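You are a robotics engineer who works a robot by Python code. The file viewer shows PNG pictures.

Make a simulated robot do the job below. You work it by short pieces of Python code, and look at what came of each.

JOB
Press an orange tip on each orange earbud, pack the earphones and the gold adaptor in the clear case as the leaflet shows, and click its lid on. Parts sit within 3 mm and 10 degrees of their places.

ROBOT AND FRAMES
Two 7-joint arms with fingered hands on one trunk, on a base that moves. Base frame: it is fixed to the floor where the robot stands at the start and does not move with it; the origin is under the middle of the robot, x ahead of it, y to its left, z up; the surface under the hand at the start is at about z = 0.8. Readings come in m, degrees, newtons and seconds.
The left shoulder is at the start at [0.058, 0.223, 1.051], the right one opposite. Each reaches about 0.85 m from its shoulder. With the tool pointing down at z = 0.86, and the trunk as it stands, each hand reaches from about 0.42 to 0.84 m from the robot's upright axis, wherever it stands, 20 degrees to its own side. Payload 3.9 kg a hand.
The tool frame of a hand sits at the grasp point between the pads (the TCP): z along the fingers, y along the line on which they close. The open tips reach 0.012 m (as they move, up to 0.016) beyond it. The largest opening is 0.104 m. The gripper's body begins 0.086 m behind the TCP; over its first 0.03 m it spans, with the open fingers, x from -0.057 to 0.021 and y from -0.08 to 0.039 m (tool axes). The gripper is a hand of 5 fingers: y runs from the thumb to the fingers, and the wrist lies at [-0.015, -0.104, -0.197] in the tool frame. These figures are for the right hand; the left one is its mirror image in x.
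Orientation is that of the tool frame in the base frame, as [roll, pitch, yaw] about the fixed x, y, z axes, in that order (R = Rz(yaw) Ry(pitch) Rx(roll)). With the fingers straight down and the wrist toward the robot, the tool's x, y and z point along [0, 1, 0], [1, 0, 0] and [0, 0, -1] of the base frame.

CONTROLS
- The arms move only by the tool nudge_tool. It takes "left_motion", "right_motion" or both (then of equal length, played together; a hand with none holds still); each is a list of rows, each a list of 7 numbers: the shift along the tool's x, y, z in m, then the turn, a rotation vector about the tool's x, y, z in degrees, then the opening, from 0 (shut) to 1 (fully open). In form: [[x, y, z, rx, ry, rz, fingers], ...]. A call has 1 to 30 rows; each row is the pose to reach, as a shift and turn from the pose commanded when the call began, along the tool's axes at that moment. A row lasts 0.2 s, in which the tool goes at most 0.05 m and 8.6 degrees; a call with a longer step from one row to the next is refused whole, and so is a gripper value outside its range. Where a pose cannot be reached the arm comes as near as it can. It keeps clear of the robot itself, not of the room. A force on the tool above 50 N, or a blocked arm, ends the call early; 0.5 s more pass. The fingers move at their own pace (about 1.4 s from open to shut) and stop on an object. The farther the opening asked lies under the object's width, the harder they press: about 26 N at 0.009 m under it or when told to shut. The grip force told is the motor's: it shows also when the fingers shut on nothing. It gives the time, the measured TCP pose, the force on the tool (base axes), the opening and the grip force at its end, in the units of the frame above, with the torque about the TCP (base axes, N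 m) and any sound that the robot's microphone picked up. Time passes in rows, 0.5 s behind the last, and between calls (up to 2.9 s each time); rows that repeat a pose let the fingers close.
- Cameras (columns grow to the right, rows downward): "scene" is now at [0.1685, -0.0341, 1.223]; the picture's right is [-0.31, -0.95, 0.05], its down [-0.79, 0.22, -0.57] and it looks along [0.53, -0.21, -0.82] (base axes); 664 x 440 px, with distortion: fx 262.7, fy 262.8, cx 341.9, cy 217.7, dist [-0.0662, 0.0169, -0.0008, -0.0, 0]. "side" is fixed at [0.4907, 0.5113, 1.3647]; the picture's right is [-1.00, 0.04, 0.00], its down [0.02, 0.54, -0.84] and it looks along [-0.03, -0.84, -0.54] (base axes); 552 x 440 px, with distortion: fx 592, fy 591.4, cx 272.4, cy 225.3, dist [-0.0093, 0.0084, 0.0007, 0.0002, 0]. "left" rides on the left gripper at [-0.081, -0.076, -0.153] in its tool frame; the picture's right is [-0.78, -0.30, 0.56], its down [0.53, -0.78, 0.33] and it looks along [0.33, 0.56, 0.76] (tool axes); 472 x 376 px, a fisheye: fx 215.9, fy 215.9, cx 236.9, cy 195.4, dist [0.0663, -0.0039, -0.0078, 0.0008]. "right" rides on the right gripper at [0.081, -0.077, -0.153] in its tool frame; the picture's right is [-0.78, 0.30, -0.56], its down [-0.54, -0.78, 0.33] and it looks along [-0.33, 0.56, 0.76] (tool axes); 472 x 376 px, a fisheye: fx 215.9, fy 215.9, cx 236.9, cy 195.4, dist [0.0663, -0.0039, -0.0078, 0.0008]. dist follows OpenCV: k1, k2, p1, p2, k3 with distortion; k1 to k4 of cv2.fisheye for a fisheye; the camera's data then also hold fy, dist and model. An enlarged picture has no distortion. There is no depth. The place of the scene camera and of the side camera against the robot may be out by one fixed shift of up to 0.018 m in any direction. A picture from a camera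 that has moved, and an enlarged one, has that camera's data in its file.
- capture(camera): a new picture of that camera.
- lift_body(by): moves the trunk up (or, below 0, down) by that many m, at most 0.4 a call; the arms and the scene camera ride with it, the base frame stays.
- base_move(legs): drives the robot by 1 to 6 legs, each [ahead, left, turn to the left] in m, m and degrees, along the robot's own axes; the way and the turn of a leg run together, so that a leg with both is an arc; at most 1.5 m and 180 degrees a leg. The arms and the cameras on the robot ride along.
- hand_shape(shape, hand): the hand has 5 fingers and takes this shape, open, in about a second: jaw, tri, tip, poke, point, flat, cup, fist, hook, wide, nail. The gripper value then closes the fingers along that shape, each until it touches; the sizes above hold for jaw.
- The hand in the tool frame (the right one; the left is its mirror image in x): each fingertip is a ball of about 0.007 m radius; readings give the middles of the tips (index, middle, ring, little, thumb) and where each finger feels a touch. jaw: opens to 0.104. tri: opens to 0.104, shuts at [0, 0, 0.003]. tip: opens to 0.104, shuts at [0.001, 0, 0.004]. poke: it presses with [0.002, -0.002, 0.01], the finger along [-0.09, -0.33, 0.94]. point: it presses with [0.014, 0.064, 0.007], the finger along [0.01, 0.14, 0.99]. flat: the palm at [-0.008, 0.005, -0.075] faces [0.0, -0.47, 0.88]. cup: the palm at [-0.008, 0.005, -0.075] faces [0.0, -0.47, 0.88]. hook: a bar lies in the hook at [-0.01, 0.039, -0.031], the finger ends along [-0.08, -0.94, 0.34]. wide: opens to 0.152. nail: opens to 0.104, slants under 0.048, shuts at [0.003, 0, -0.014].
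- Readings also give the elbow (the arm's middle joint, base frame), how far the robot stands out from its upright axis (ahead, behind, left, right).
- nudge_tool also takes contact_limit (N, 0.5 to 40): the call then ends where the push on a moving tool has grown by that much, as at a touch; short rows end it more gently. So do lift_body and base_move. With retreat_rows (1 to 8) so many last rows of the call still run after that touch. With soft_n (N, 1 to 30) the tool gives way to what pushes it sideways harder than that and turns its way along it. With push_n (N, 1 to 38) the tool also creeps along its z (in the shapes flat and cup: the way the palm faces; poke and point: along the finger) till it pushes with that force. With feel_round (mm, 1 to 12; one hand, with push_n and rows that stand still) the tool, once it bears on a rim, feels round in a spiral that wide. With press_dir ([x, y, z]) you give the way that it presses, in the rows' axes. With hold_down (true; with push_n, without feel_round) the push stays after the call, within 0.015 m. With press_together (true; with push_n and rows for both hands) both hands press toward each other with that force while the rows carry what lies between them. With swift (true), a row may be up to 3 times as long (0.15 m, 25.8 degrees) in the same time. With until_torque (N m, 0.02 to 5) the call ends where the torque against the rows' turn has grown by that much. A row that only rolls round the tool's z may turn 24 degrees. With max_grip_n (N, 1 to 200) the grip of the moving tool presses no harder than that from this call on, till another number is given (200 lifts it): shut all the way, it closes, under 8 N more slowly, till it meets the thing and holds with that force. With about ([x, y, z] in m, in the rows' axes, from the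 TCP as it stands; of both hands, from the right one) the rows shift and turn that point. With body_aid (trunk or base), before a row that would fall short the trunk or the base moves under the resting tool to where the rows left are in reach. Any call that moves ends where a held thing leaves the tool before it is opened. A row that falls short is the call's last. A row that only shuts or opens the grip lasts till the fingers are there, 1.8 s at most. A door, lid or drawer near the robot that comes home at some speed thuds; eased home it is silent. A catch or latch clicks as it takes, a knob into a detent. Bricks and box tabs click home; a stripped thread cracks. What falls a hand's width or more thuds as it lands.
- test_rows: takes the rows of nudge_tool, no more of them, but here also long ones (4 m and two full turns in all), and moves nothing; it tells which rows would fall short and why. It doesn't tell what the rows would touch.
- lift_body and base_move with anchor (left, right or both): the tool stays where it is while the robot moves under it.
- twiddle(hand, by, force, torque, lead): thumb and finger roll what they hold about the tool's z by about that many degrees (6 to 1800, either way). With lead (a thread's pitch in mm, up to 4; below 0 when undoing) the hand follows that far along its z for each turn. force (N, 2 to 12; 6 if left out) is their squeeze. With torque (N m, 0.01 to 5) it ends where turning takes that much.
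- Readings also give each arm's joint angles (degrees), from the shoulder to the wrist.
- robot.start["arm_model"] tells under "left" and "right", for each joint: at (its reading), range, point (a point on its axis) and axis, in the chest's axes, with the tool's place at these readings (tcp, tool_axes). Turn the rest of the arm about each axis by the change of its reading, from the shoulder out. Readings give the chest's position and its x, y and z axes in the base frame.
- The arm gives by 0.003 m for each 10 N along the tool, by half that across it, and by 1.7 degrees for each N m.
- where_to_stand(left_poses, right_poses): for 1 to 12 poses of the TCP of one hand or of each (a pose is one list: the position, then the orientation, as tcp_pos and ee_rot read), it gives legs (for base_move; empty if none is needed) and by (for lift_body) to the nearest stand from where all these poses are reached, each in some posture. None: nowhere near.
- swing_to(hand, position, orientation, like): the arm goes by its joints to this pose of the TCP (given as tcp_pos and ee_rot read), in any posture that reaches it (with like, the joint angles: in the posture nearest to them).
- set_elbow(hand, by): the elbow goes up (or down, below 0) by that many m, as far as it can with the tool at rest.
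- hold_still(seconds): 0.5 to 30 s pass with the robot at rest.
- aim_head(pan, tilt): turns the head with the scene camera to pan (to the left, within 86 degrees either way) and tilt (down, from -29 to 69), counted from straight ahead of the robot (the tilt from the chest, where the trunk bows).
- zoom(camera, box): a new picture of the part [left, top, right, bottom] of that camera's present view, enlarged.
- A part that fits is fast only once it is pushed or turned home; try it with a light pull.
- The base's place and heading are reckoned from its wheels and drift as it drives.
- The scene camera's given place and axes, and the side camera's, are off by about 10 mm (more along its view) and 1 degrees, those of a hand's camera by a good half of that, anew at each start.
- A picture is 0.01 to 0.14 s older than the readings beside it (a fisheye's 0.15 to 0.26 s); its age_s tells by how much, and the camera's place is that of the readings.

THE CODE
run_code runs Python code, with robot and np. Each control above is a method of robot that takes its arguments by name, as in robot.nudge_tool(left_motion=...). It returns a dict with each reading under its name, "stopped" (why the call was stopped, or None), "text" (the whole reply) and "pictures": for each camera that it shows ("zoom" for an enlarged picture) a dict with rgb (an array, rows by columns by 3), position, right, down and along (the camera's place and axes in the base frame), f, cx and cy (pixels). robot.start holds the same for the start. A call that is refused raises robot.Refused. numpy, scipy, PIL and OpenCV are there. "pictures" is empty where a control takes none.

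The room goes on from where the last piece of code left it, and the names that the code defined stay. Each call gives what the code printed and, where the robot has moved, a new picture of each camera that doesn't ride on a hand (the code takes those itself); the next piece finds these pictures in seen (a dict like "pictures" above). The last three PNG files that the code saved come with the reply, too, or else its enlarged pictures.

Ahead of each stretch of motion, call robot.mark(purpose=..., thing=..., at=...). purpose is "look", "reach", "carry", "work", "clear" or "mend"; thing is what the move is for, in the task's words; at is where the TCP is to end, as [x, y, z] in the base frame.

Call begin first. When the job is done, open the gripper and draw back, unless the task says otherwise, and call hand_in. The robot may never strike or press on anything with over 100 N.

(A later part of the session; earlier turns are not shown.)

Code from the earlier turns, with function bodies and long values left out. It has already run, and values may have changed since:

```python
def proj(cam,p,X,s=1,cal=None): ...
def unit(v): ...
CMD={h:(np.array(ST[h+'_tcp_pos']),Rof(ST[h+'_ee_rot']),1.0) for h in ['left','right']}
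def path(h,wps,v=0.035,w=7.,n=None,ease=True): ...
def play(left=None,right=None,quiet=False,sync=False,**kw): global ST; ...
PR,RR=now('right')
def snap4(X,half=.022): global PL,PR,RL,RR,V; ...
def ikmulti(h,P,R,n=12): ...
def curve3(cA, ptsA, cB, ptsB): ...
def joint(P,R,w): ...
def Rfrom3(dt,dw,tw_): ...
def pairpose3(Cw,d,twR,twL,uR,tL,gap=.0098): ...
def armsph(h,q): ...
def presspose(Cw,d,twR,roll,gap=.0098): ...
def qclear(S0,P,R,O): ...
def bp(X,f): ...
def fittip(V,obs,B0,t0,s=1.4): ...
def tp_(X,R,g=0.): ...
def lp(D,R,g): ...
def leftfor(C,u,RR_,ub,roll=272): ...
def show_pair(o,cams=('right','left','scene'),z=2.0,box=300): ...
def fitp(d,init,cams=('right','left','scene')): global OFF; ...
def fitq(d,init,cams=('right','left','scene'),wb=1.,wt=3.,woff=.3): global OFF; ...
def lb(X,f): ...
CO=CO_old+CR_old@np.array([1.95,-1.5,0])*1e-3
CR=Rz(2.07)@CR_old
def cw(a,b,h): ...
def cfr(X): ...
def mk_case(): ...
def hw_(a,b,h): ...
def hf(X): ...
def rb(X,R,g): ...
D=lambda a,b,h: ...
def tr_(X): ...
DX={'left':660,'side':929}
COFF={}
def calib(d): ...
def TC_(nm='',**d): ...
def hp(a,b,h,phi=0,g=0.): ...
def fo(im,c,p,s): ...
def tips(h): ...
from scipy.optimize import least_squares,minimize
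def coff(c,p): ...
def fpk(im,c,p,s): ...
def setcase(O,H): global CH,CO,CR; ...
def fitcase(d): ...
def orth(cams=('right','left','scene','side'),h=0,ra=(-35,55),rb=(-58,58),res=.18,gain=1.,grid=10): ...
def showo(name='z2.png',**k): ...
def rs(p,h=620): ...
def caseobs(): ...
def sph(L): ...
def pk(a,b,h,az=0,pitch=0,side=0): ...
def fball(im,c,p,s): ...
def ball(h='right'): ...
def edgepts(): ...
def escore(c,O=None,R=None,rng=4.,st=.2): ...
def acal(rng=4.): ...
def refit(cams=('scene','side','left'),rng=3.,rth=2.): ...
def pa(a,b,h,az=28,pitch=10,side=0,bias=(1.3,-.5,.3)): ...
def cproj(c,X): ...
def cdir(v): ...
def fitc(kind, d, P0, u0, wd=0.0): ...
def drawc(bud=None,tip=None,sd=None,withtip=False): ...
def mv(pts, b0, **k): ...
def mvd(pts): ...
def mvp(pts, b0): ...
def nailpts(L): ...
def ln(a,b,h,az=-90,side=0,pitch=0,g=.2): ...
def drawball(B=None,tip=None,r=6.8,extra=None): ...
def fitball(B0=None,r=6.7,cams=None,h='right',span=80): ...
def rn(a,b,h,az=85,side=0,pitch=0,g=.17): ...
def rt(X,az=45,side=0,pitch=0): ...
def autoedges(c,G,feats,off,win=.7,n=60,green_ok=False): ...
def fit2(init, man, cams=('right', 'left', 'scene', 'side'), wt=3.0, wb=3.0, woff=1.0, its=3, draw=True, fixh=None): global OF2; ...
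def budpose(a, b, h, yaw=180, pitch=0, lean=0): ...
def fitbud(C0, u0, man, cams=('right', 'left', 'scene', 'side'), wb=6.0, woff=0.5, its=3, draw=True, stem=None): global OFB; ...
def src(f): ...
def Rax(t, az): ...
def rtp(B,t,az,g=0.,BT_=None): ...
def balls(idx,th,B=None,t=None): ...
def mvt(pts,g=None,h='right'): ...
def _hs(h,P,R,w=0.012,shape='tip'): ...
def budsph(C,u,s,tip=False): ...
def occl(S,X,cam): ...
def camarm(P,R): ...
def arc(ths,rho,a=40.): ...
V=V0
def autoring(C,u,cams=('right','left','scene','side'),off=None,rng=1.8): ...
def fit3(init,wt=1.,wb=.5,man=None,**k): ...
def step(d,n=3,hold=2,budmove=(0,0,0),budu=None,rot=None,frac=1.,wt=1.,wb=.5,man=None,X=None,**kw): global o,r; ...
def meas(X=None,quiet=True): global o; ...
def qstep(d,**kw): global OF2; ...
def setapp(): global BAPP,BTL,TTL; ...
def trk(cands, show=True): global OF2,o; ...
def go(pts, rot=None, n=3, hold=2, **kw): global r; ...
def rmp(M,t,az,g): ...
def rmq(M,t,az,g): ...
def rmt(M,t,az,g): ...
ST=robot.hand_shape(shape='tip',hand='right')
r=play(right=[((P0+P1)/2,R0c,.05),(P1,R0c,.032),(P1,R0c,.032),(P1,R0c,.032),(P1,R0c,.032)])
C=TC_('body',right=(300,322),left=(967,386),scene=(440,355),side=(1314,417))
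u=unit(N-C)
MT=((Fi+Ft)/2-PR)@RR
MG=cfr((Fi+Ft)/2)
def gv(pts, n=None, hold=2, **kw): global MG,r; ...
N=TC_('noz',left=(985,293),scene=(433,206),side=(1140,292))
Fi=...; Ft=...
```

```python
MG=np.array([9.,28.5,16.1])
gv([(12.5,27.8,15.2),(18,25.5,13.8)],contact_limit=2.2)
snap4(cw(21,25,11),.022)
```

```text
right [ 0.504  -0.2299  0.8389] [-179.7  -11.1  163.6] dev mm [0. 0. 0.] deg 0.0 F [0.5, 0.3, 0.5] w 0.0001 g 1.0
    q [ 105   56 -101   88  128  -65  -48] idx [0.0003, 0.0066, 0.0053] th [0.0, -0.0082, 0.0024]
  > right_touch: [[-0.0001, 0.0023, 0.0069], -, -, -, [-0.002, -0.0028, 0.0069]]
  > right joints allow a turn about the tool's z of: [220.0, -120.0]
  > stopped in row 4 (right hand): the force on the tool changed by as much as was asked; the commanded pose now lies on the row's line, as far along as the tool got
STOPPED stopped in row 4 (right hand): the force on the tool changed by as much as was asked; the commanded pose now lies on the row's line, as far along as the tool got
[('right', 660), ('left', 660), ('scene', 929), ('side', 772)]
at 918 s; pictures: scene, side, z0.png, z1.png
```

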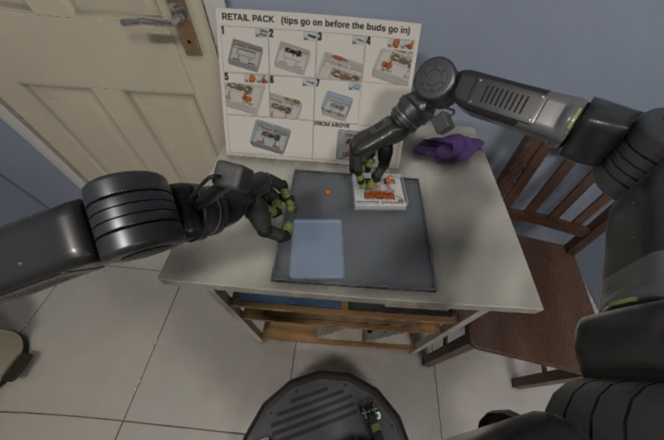

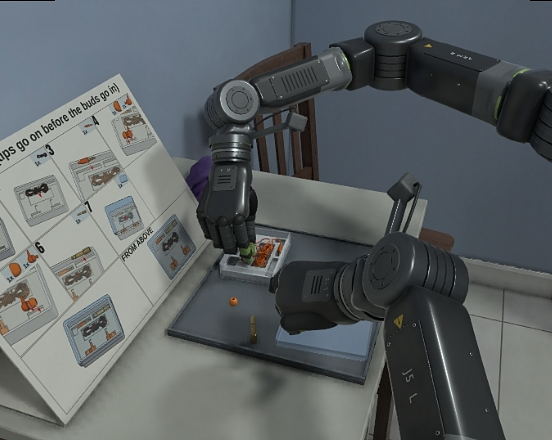

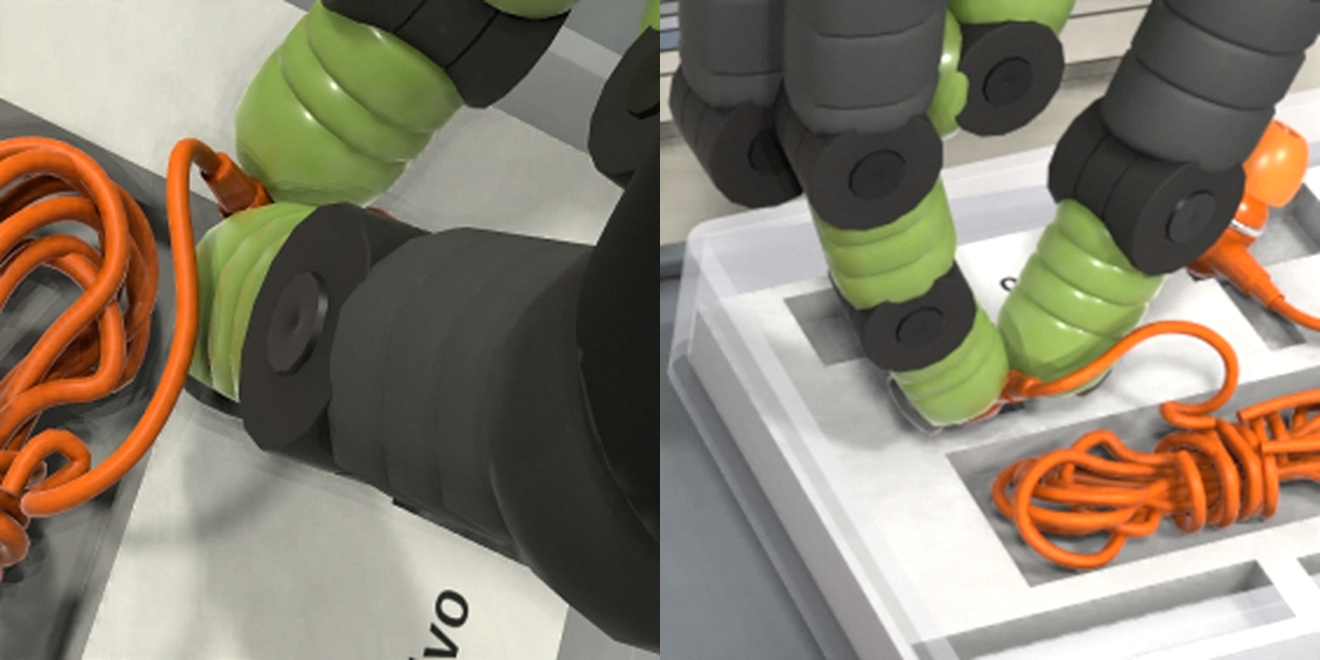

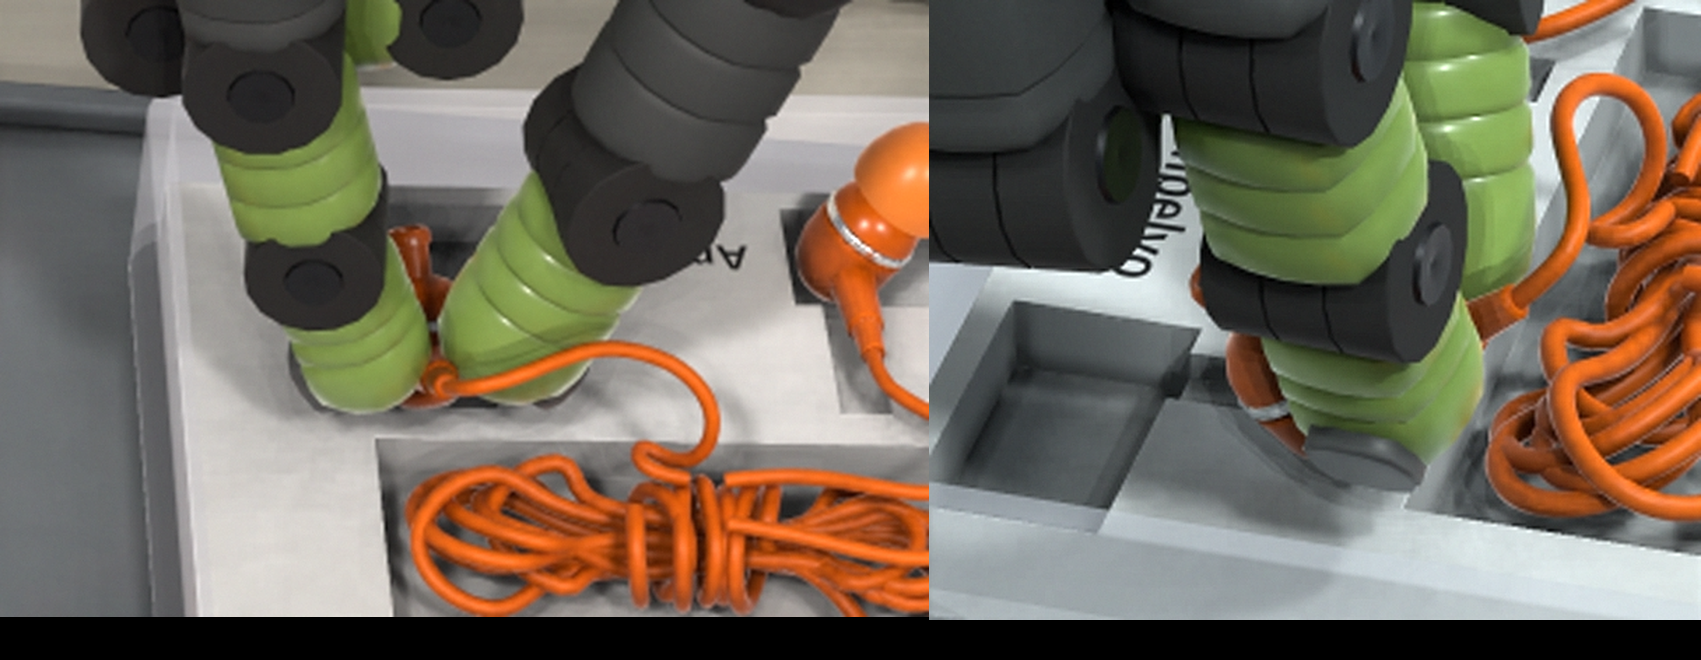

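```python
print(MG,cfr(PR+RR@MT))
N=TC_('noz',scene=(409,230),side=(1195,275))
E=TC_('stem end',right=(212,163),left=(1025,384),scene=(442,383),side=(1510,303))
MG=cfr(PR+RR@MT)
gv([MG+[2.5,-.9,.5],MG+[9,-3.6,.3]],contact_limit=2.2)
snap4(cw(26,23,11),.022)
```

```text
[13.4875 28.0939 16.6547] [14.2 27.3 15.6]
noz [28.5 29.3 15.3] [-0.  0. -0. -0.]
stem end [ 5.9 28.1 16.5] [-0.3 -0.   0.1  0.5 -0.1 -0.2 -0.4 -0.4]
right [ 0.5107 -0.2356  0.8382] [-179.8  -11.3  163.5] dev mm [-1.   0.2 -1. ] deg 0.3 F [-1.2, 0.2, 0.8] w 0.0014 g 0.0
    q [ 104   55 -100   86  128  -66  -50] idx [0.0018, 0.0065, 0.0047] th [-0.0005, -0.0087, 0.0027]
  > left_mean force: [0.1, -0.1, 0.18]
  > right_mean force: [-0.08, 0.23, 0.87]
  > right_touch: [[0.0006, 0.0016, 0.0066], -, -, -, [-0.001, -0.0029, 0.0067]]
  > right joints allow a turn about the tool's z of: [220.0, -120.0]
[('right', 660), ('left', 660), ('scene', 929), ('side', 772)]
at 919 s; pictures: scene, side, z0.png, z1.png
```

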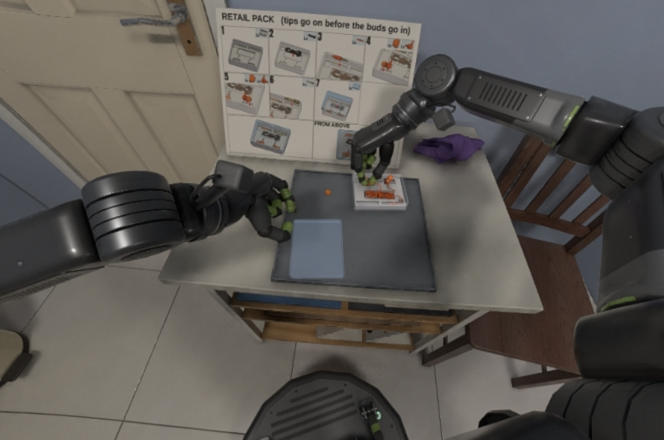

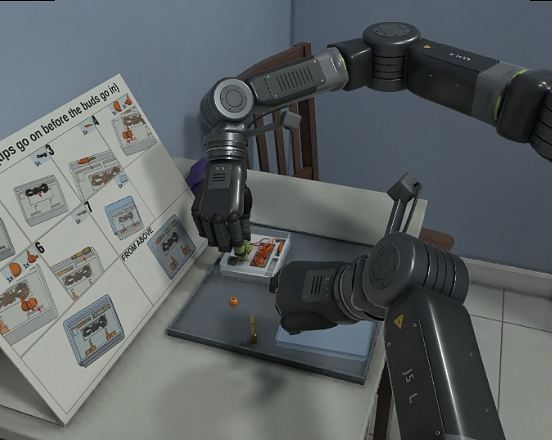

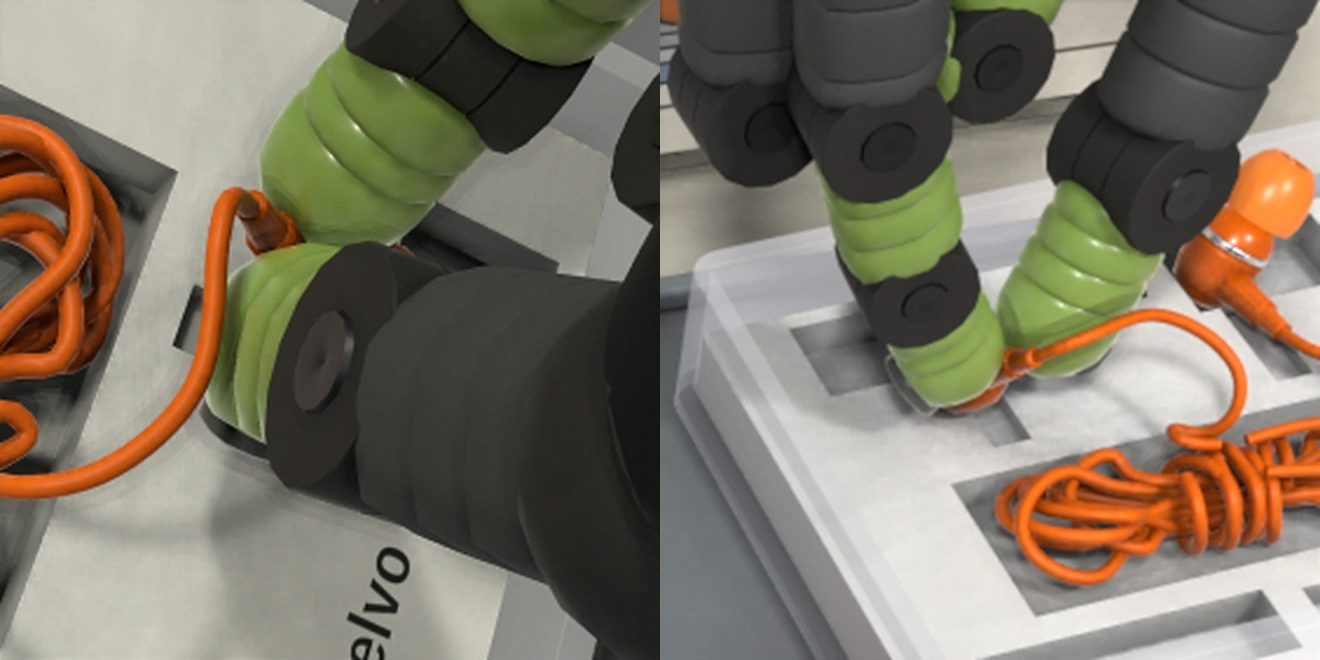

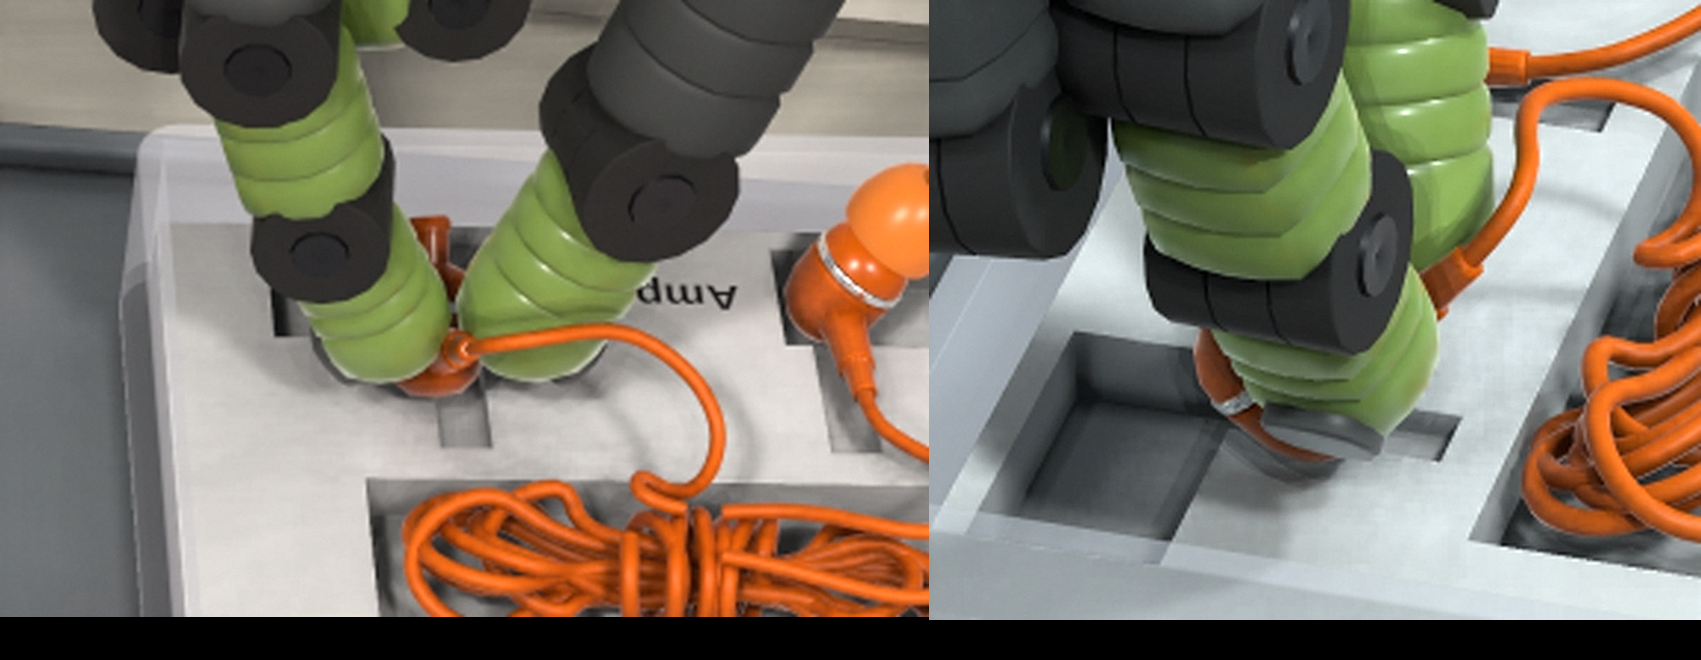

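```python
MG=cfr(PR+RR@MT);print(MG)
E=TC_('stem end',right=(252,207),left=(1030,357),scene=(462,348),side=(1464,260))
gv([MG+[3.5,-.8,.3],MG+[7,-1.2,-.8],MG+[8.6,-1.3,-3.2]],contact_limit=2.2,v=.002)
snap4(cw(20,5,0),.05);refit();snap4(cw(35,22,8),.022)
```

```text
[22.7 23.6 15.9]
stem end [15.1 23.9 17.8] [-0.3 -0.2  0.1 -0.1  0.2 -0.  -0.3  0.1]
right [ 0.5184 -0.2391  0.8373] [-179.7  -11.2  163.6] dev mm [0. 0. 0.] deg 0.0 F [-0.1, 0.3, 1.4] w 0.0014 g 1.0
    q [ 104   54 -100   83  129  -67  -51] idx [0.0018, 0.0065, 0.0047] th [-0.0005, -0.0087, 0.0027]
  > right_touch: [[-0.0005, 0.0028, 0.0074], -, -, -, [-0.0019, -0.0043, 0.0055]]
  > right joints allow a turn about the tool's z of: [220.0, -110.0]
  > stopped in row 7 (right hand): the force on the tool changed by as much as was asked; the commanded pose now lies on the row's line, as far along as the tool got
STOPPED stopped in row 7 (right hand): the force on the tool changed by as much as was asked; the commanded pose now lies on the row's line, as far along as the tool got
[('right', 660), ('left', 660), ('scene', 929), ('side', 772)]
case moved [ 0.16 -0.09  0.09] score 264 CH -15.9
offsets right [ 1.4 -3. ] (44) | left [0.  0.6] (77) | scene [-1.2  0. ] (88) | side [0.  0.2] (94)
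[('right', 660), ('left', 660), ('scene', 929), ('side', 772)]
at 921 s; pictures: scene, side, z0.png, z1.png
```

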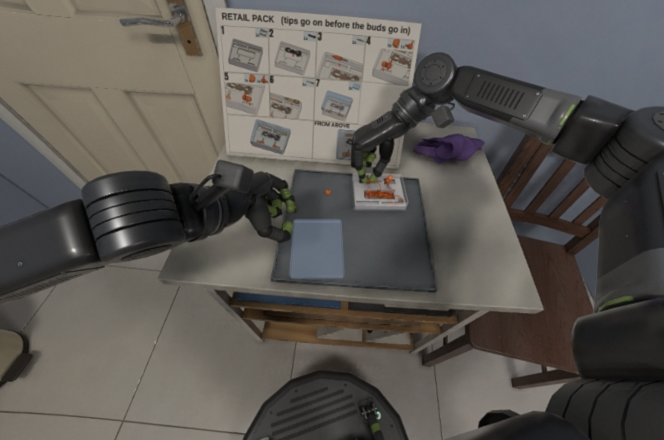

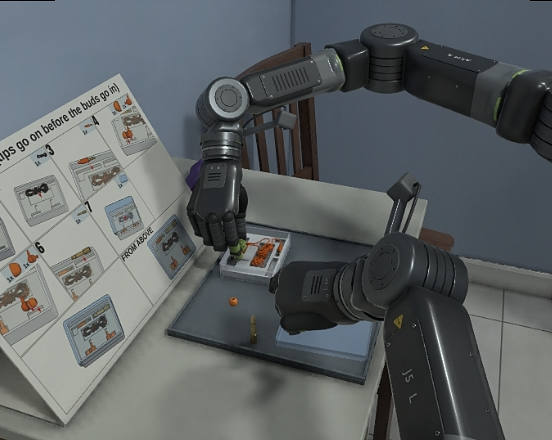

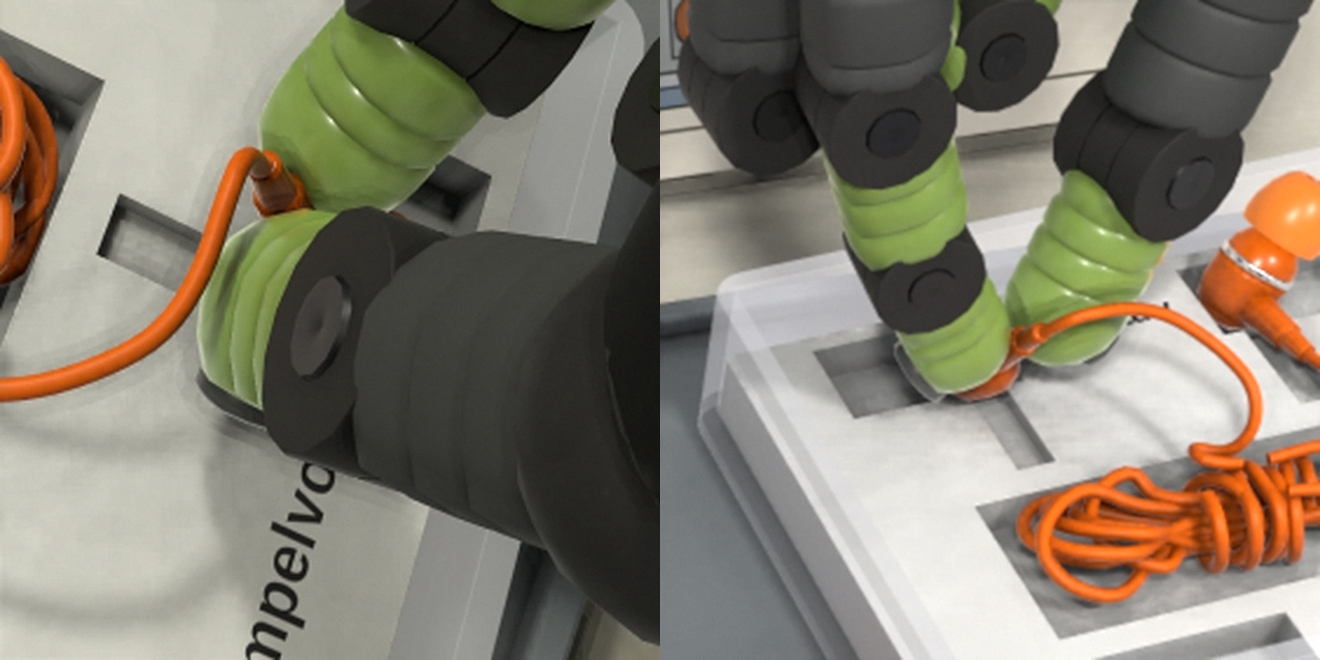

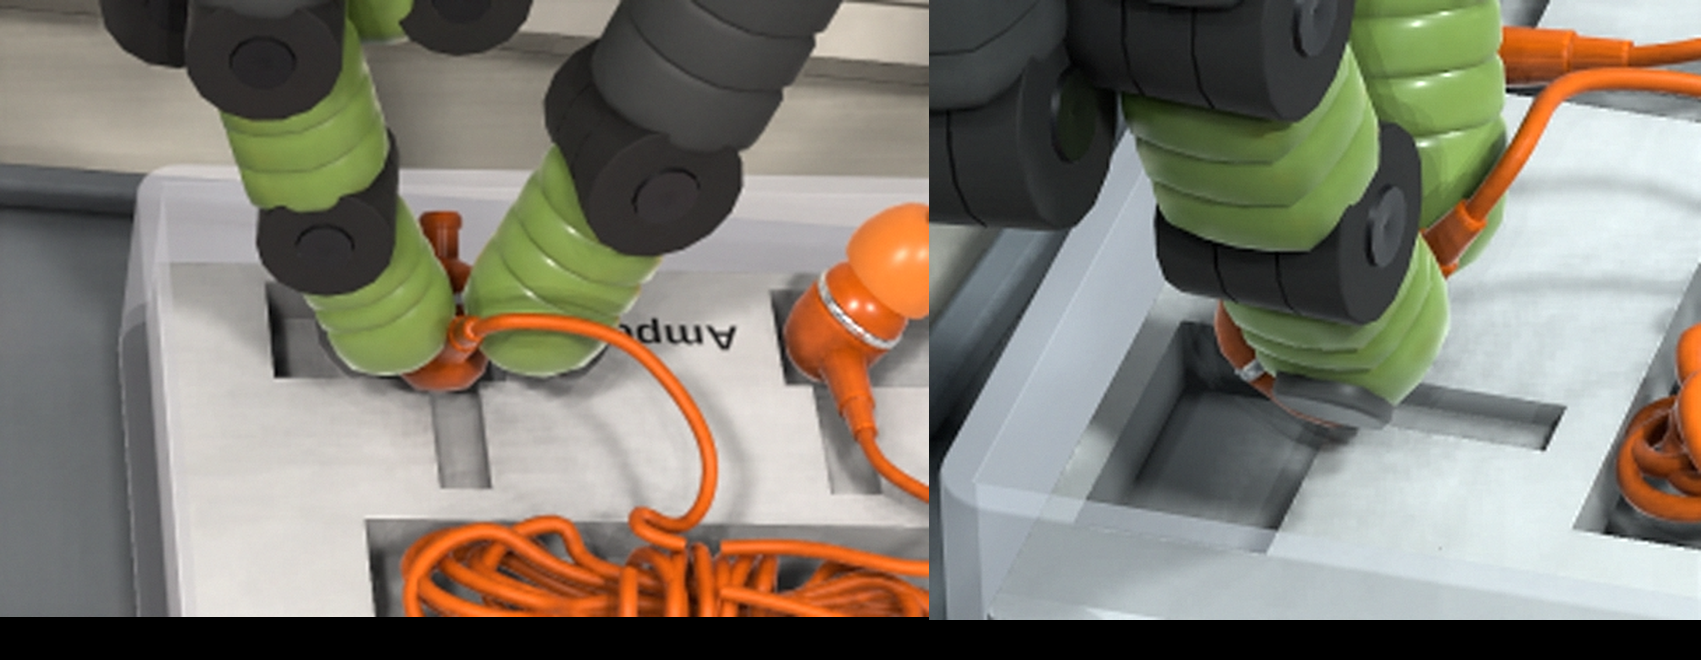

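```python
MG=cfr(PR+RR@MT);print(MG)
E=TC_('stem end',right=(268,168),left=(1034,333),scene=(466,330),side=(1467,218))
def onplane(c,px,h=None,b=None):
    sc=V[c]['f']*1.4/np.linalg.norm(CO-V[c]['position'])*1e-3
    q=(np.array(px,float)-[DX.get(c,0),0]-COFF.get(c,0)*sc)/1.4;p=V[c]
    d=np.array(p['along'])+np.array(p['right'])*(q[0]-p['cx'])/p['f']+np.array(p['down'])*(q[1]-p['cy'])/p['f']
    o_=(np.array(p['position'])-CO)@CR*1e3;d=d@CR
    k=(h-o_[2])/d[2] if h is not None else (b-o_[1])/d[1]
    return (o_+k*d).round(1)
for h in (10,12,14): print('noz',onplane('scene',(440,214),h=h))
for h in (4,5,6): print('back',onplane('scene',(442,345),h=h))
print('ring bottom',onplane('side',(1243,375),b=25),'dome',onplane('side',(1217,325),b=23))
```

```text
[29.6 23.7 15.9]
stem end [22.8 23.  18.6] [-0.  -0.1  0.3  0.  -0.  -0.1 -0.2  0.2]
noz [16.3 40.8 10. ]
noz [14.4 41.2 12. ]
noz [12.5 41.7 14. ]
back [ 3.9 40.9  4. ]
back [ 3.  41.1  5. ]
back [ 2.1 41.3  6. ]
ring bottom [35.7 25.   1.5] dome [38.2 23.   4.2]
at 921 s; pictures: none, as the robot has not moved
```

```python
def onplane(c,px,h=None,b=None,a=None):
    sc=V[c]['f']/np.linalg.norm(CO-V[c]['position'])*1e-3
    q=(np.array(px,float)-[DX.get(c,0),0])/1.4-COFF.get(c,0)*sc
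    mk=(lambda x:(x[0],x[1],h)) if h is not None else ((lambda x:(x[0],b,x[1])) if b is not None else (lambda x:(a,x[0],x[1])))
    s=least_squares(lambda x:proj(c,V[c],cw(*mk(x))[None])[0]-q,[10.,10.]);return np.array(mk(s.x)).round(1)
for h in (10,12,14): print('noz',onplane('scene',(440,214),h=h))
for h in (4,5,6): print('back',onplane('scene',(442,345),h=h))
print('ring bottom',onplane('side',(1243,375),b=25),'dome',onplane('side',(1217,325),b=23))
```

```text
noz [48.3 22.1 10. ]
noz [46.2 22.6 12. ]
noz [44.2 23.  14. ]
back [34.4 22.4  4. ]
back [33.4 22.6  5. ]
back [32.5 22.8  6. ]
ring bottom [39.2 25.   3.5] dome [41.7 23.   6.1]
at 921 s; pictures: none, as the robot has not moved
```

```python
MG=cfr(PR+RR@MT)
gv([MG+[1.5,-.6,.3],MG+[3,-1,-.6],MG+[4,-1.2,-2.6],MG+[4,-1.2,-4.5]],contact_limit=2.0,n=6)
snap4(cw(35,22,8),.022);print(cfr(PR+RR@MT))
```

```text
right [ 0.5212 -0.2426  0.8366] [-179.8  -11.2  163.6] dev mm [0. 0. 0.] deg 0.0 F [-0.4, -0.7, 2.5] w 0.0014 g 0.3
    q [104  54 -99  82 129 -67 -51] idx [0.0018, 0.0065, 0.0047] th [-0.0005, -0.0087, 0.0027]
  > right_touch: [[0.0, 0.0031, 0.0069], -, -, -, [-0.0002, -0.0035, 0.0056]]
  > right joints allow a turn about the tool's z of: [230.0, -110.0]
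  > stopped in row 6 (right hand): the force on the tool changed by as much as was asked; the commanded pose now lies on the row's line, as far along as the tool got
STOPPED stopped in row 6 (right hand): the force on the tool changed by as much as was asked; the commanded pose now lies on the row's line, as far along as the tool got
[('right', 660), ('left', 660), ('scene', 929), ('side', 772)]
[34.9 20.8 14.5]
at 923 s; pictures: scene, side, z0.png, z1.png
```

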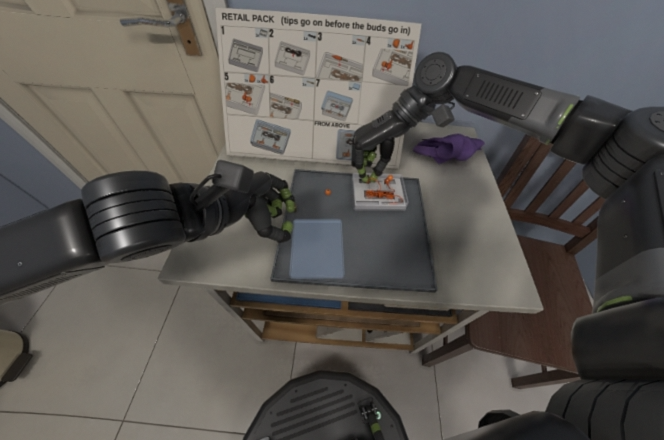

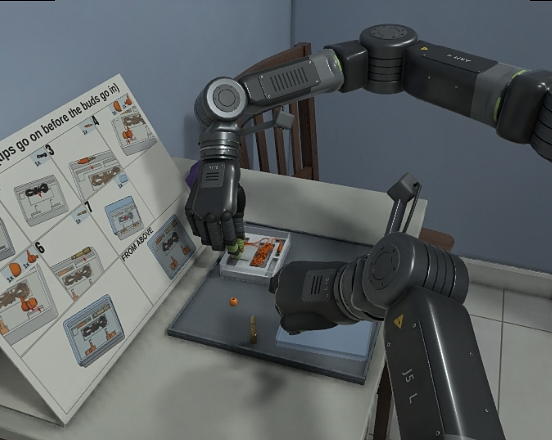

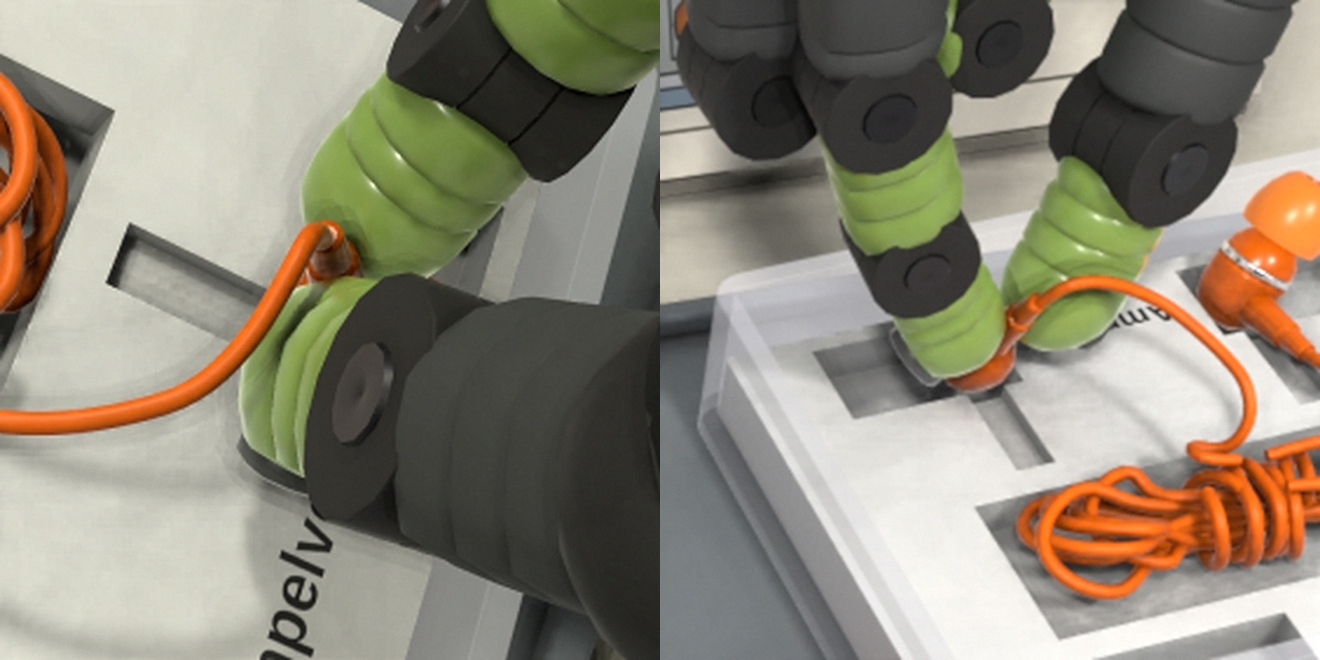

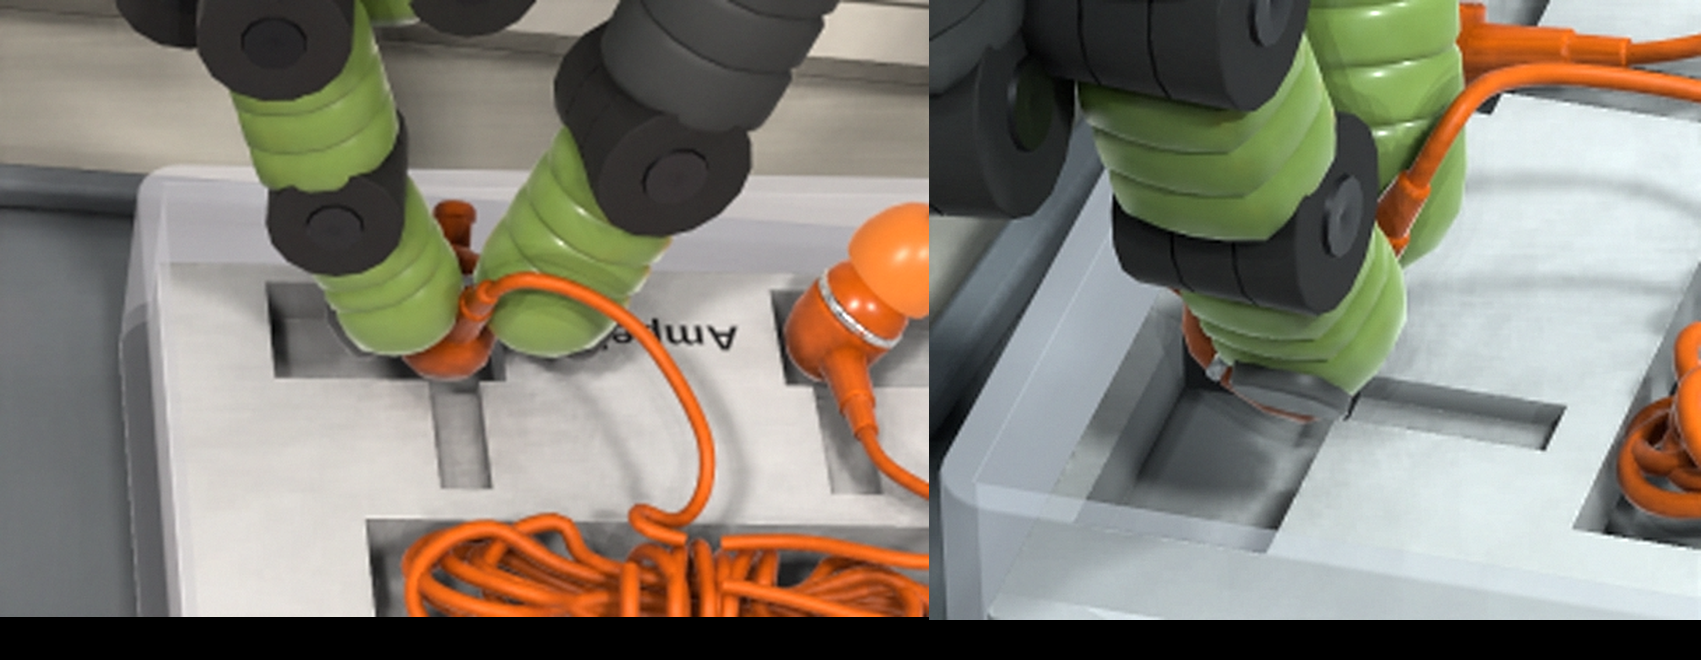

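```python
MG=cfr(PR+RR@MT)
gv([(33.6,21.3,14.9),(32,21.6,14.0),(30.6,21.8,12.6)],contact_limit=2.2,n=5)
snap4(cw(35,22,8),.022);print(cfr(PR+RR@MT))
```

```text
right [ 0.5183 -0.2382  0.8376] [-179.7  -11.2  163.6] dev mm [0. 0. 0.] deg 0.0 F [0.0, -1.0, 2.0] w 0.0014 g 0.6
    q [104  54 -99  83 128 -67 -51] idx [0.0018, 0.0065, 0.0047] th [-0.0005, -0.0087, 0.0027]
  > right_touch: [[-0.0011, 0.003, 0.0057], -, -, -, [-0.0017, -0.0044, 0.006]]
  > right joints allow a turn about the tool's z of: [220.0, -110.0]
  > stopped in row 6 (right hand): the force on the tool changed by as much as was asked; the commanded pose now lies on the row's line, as far along as the tool got
STOPPED stopped in row 6 (right hand): the force on the tool changed by as much as was asked; the commanded pose now lies on the row's line, as far along as the tool got
[('right', 660), ('left', 660), ('scene', 929), ('side', 772)]
[29.7 22.8 14.6]
at 925 s; pictures: scene, side, z0.png, z1.png
```

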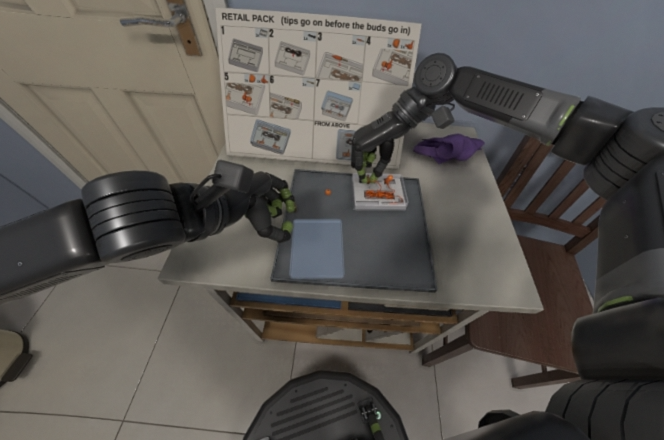

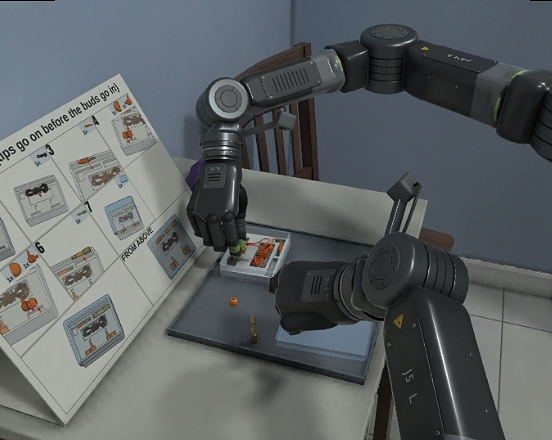

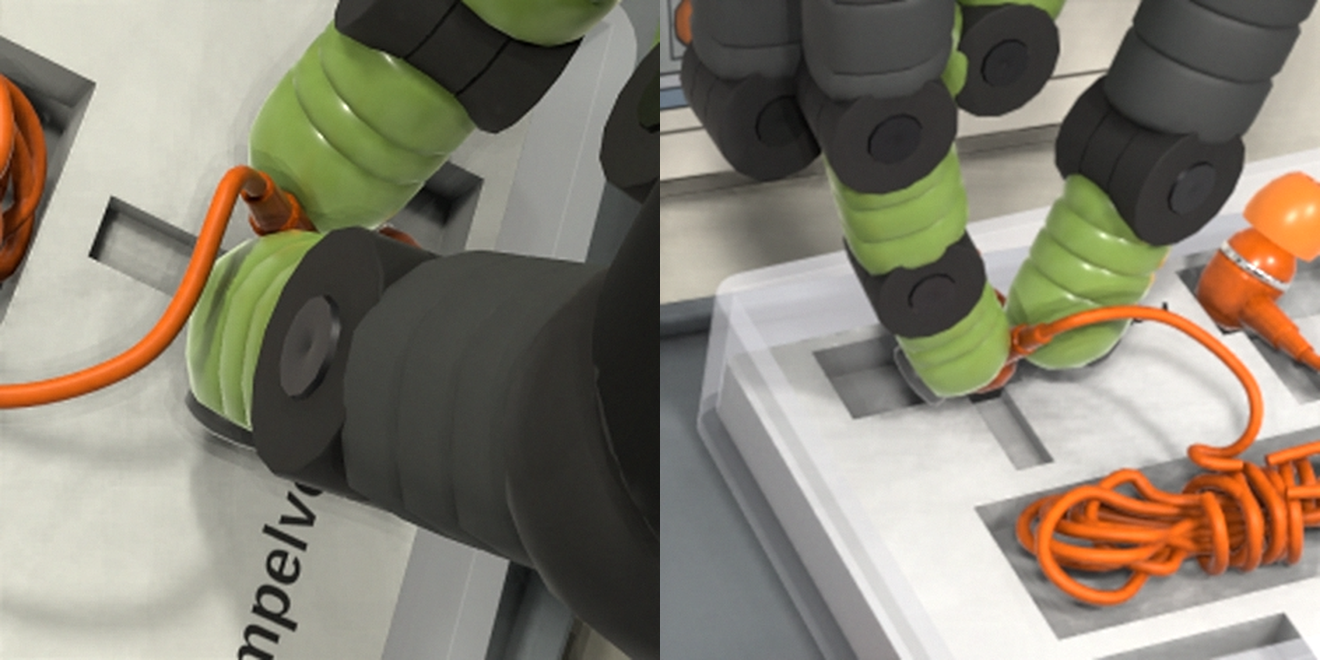

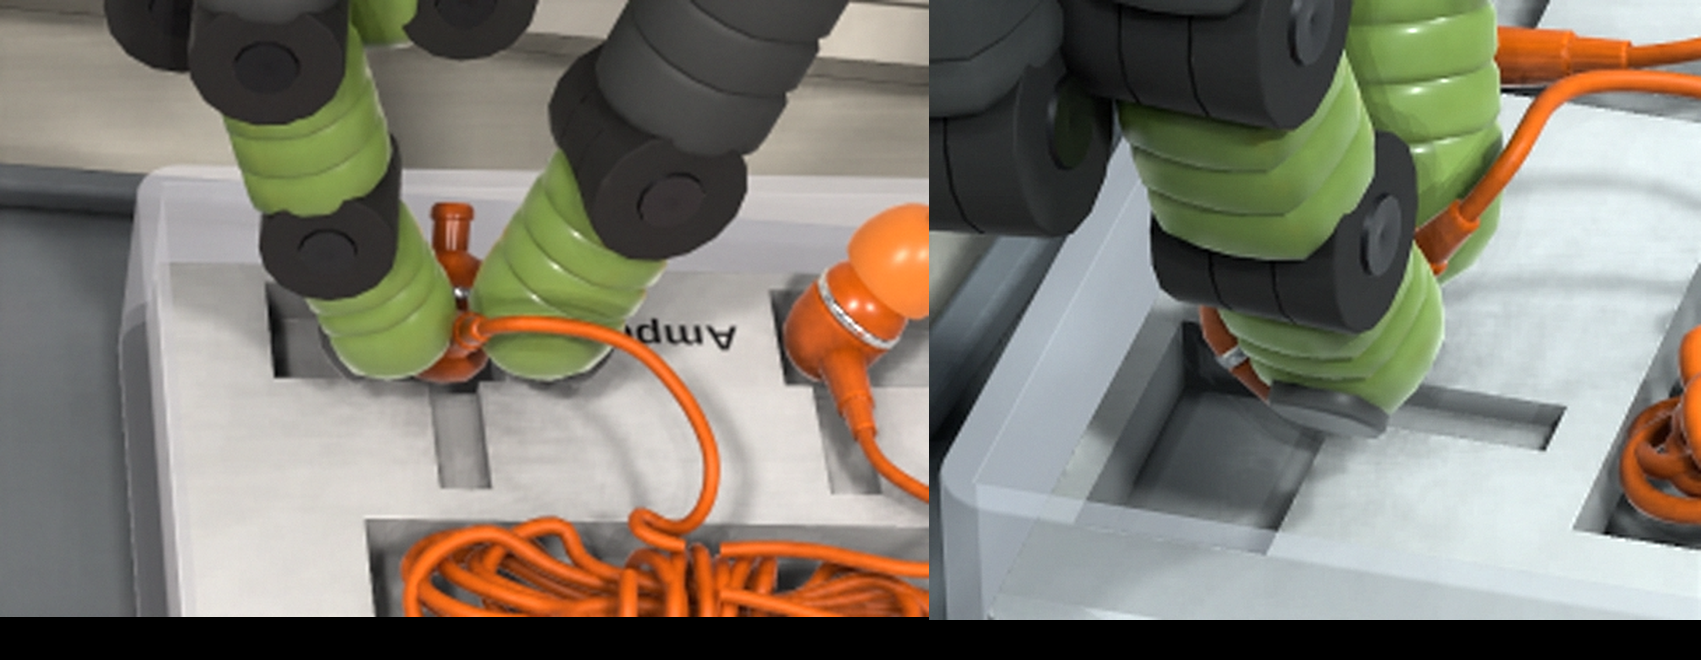

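```python
MG=MG+0*cfr(PR+RR@MT);print(MG)
MG=cfr(PR+RR@MT)
gv([(28.5,22.3,15.6),(26.3,22,14.6),(24.8,21.8,12.8),(24.6,21.7,11.2)],contact_limit=2.2,n=7)
snap4(cw(33,22,8),.022);print(cfr(PR+RR@MT))
```

```text
[30.9049 24.2365 15.5   ]
right [ 0.5136 -0.2387  0.8365] [-179.8  -11.2  163.6] dev mm [0. 0. 0.] deg 0.0 F [-0.4, 0.0, 0.7] w 0.0014 g 0.5
    q [103  55 -99  85 128 -66 -50] idx [0.0018, 0.0065, 0.0047] th [-0.0005, -0.0087, 0.0027]
  > right_touch: [[-0.002, 0.0032, 0.0059], -, -, -, [-0.002, -0.0043, 0.0049]]
  > right joints allow a turn about the tool's z of: [220.0, -110.0]
  > stopped in row 8 (right hand): the force on the tool changed by as much as was asked; the commanded pose now lies on the row's line, as far along as the tool got
STOPPED stopped in row 8 (right hand): the force on the tool changed by as much as was asked; the commanded pose now lies on the row's line, as far along as the tool got
[('right', 660), ('left', 660), ('scene', 929), ('side', 772)]
[25.1 21.9 12.2]
at 927 s; pictures: scene, side, z0.png, z1.png
```

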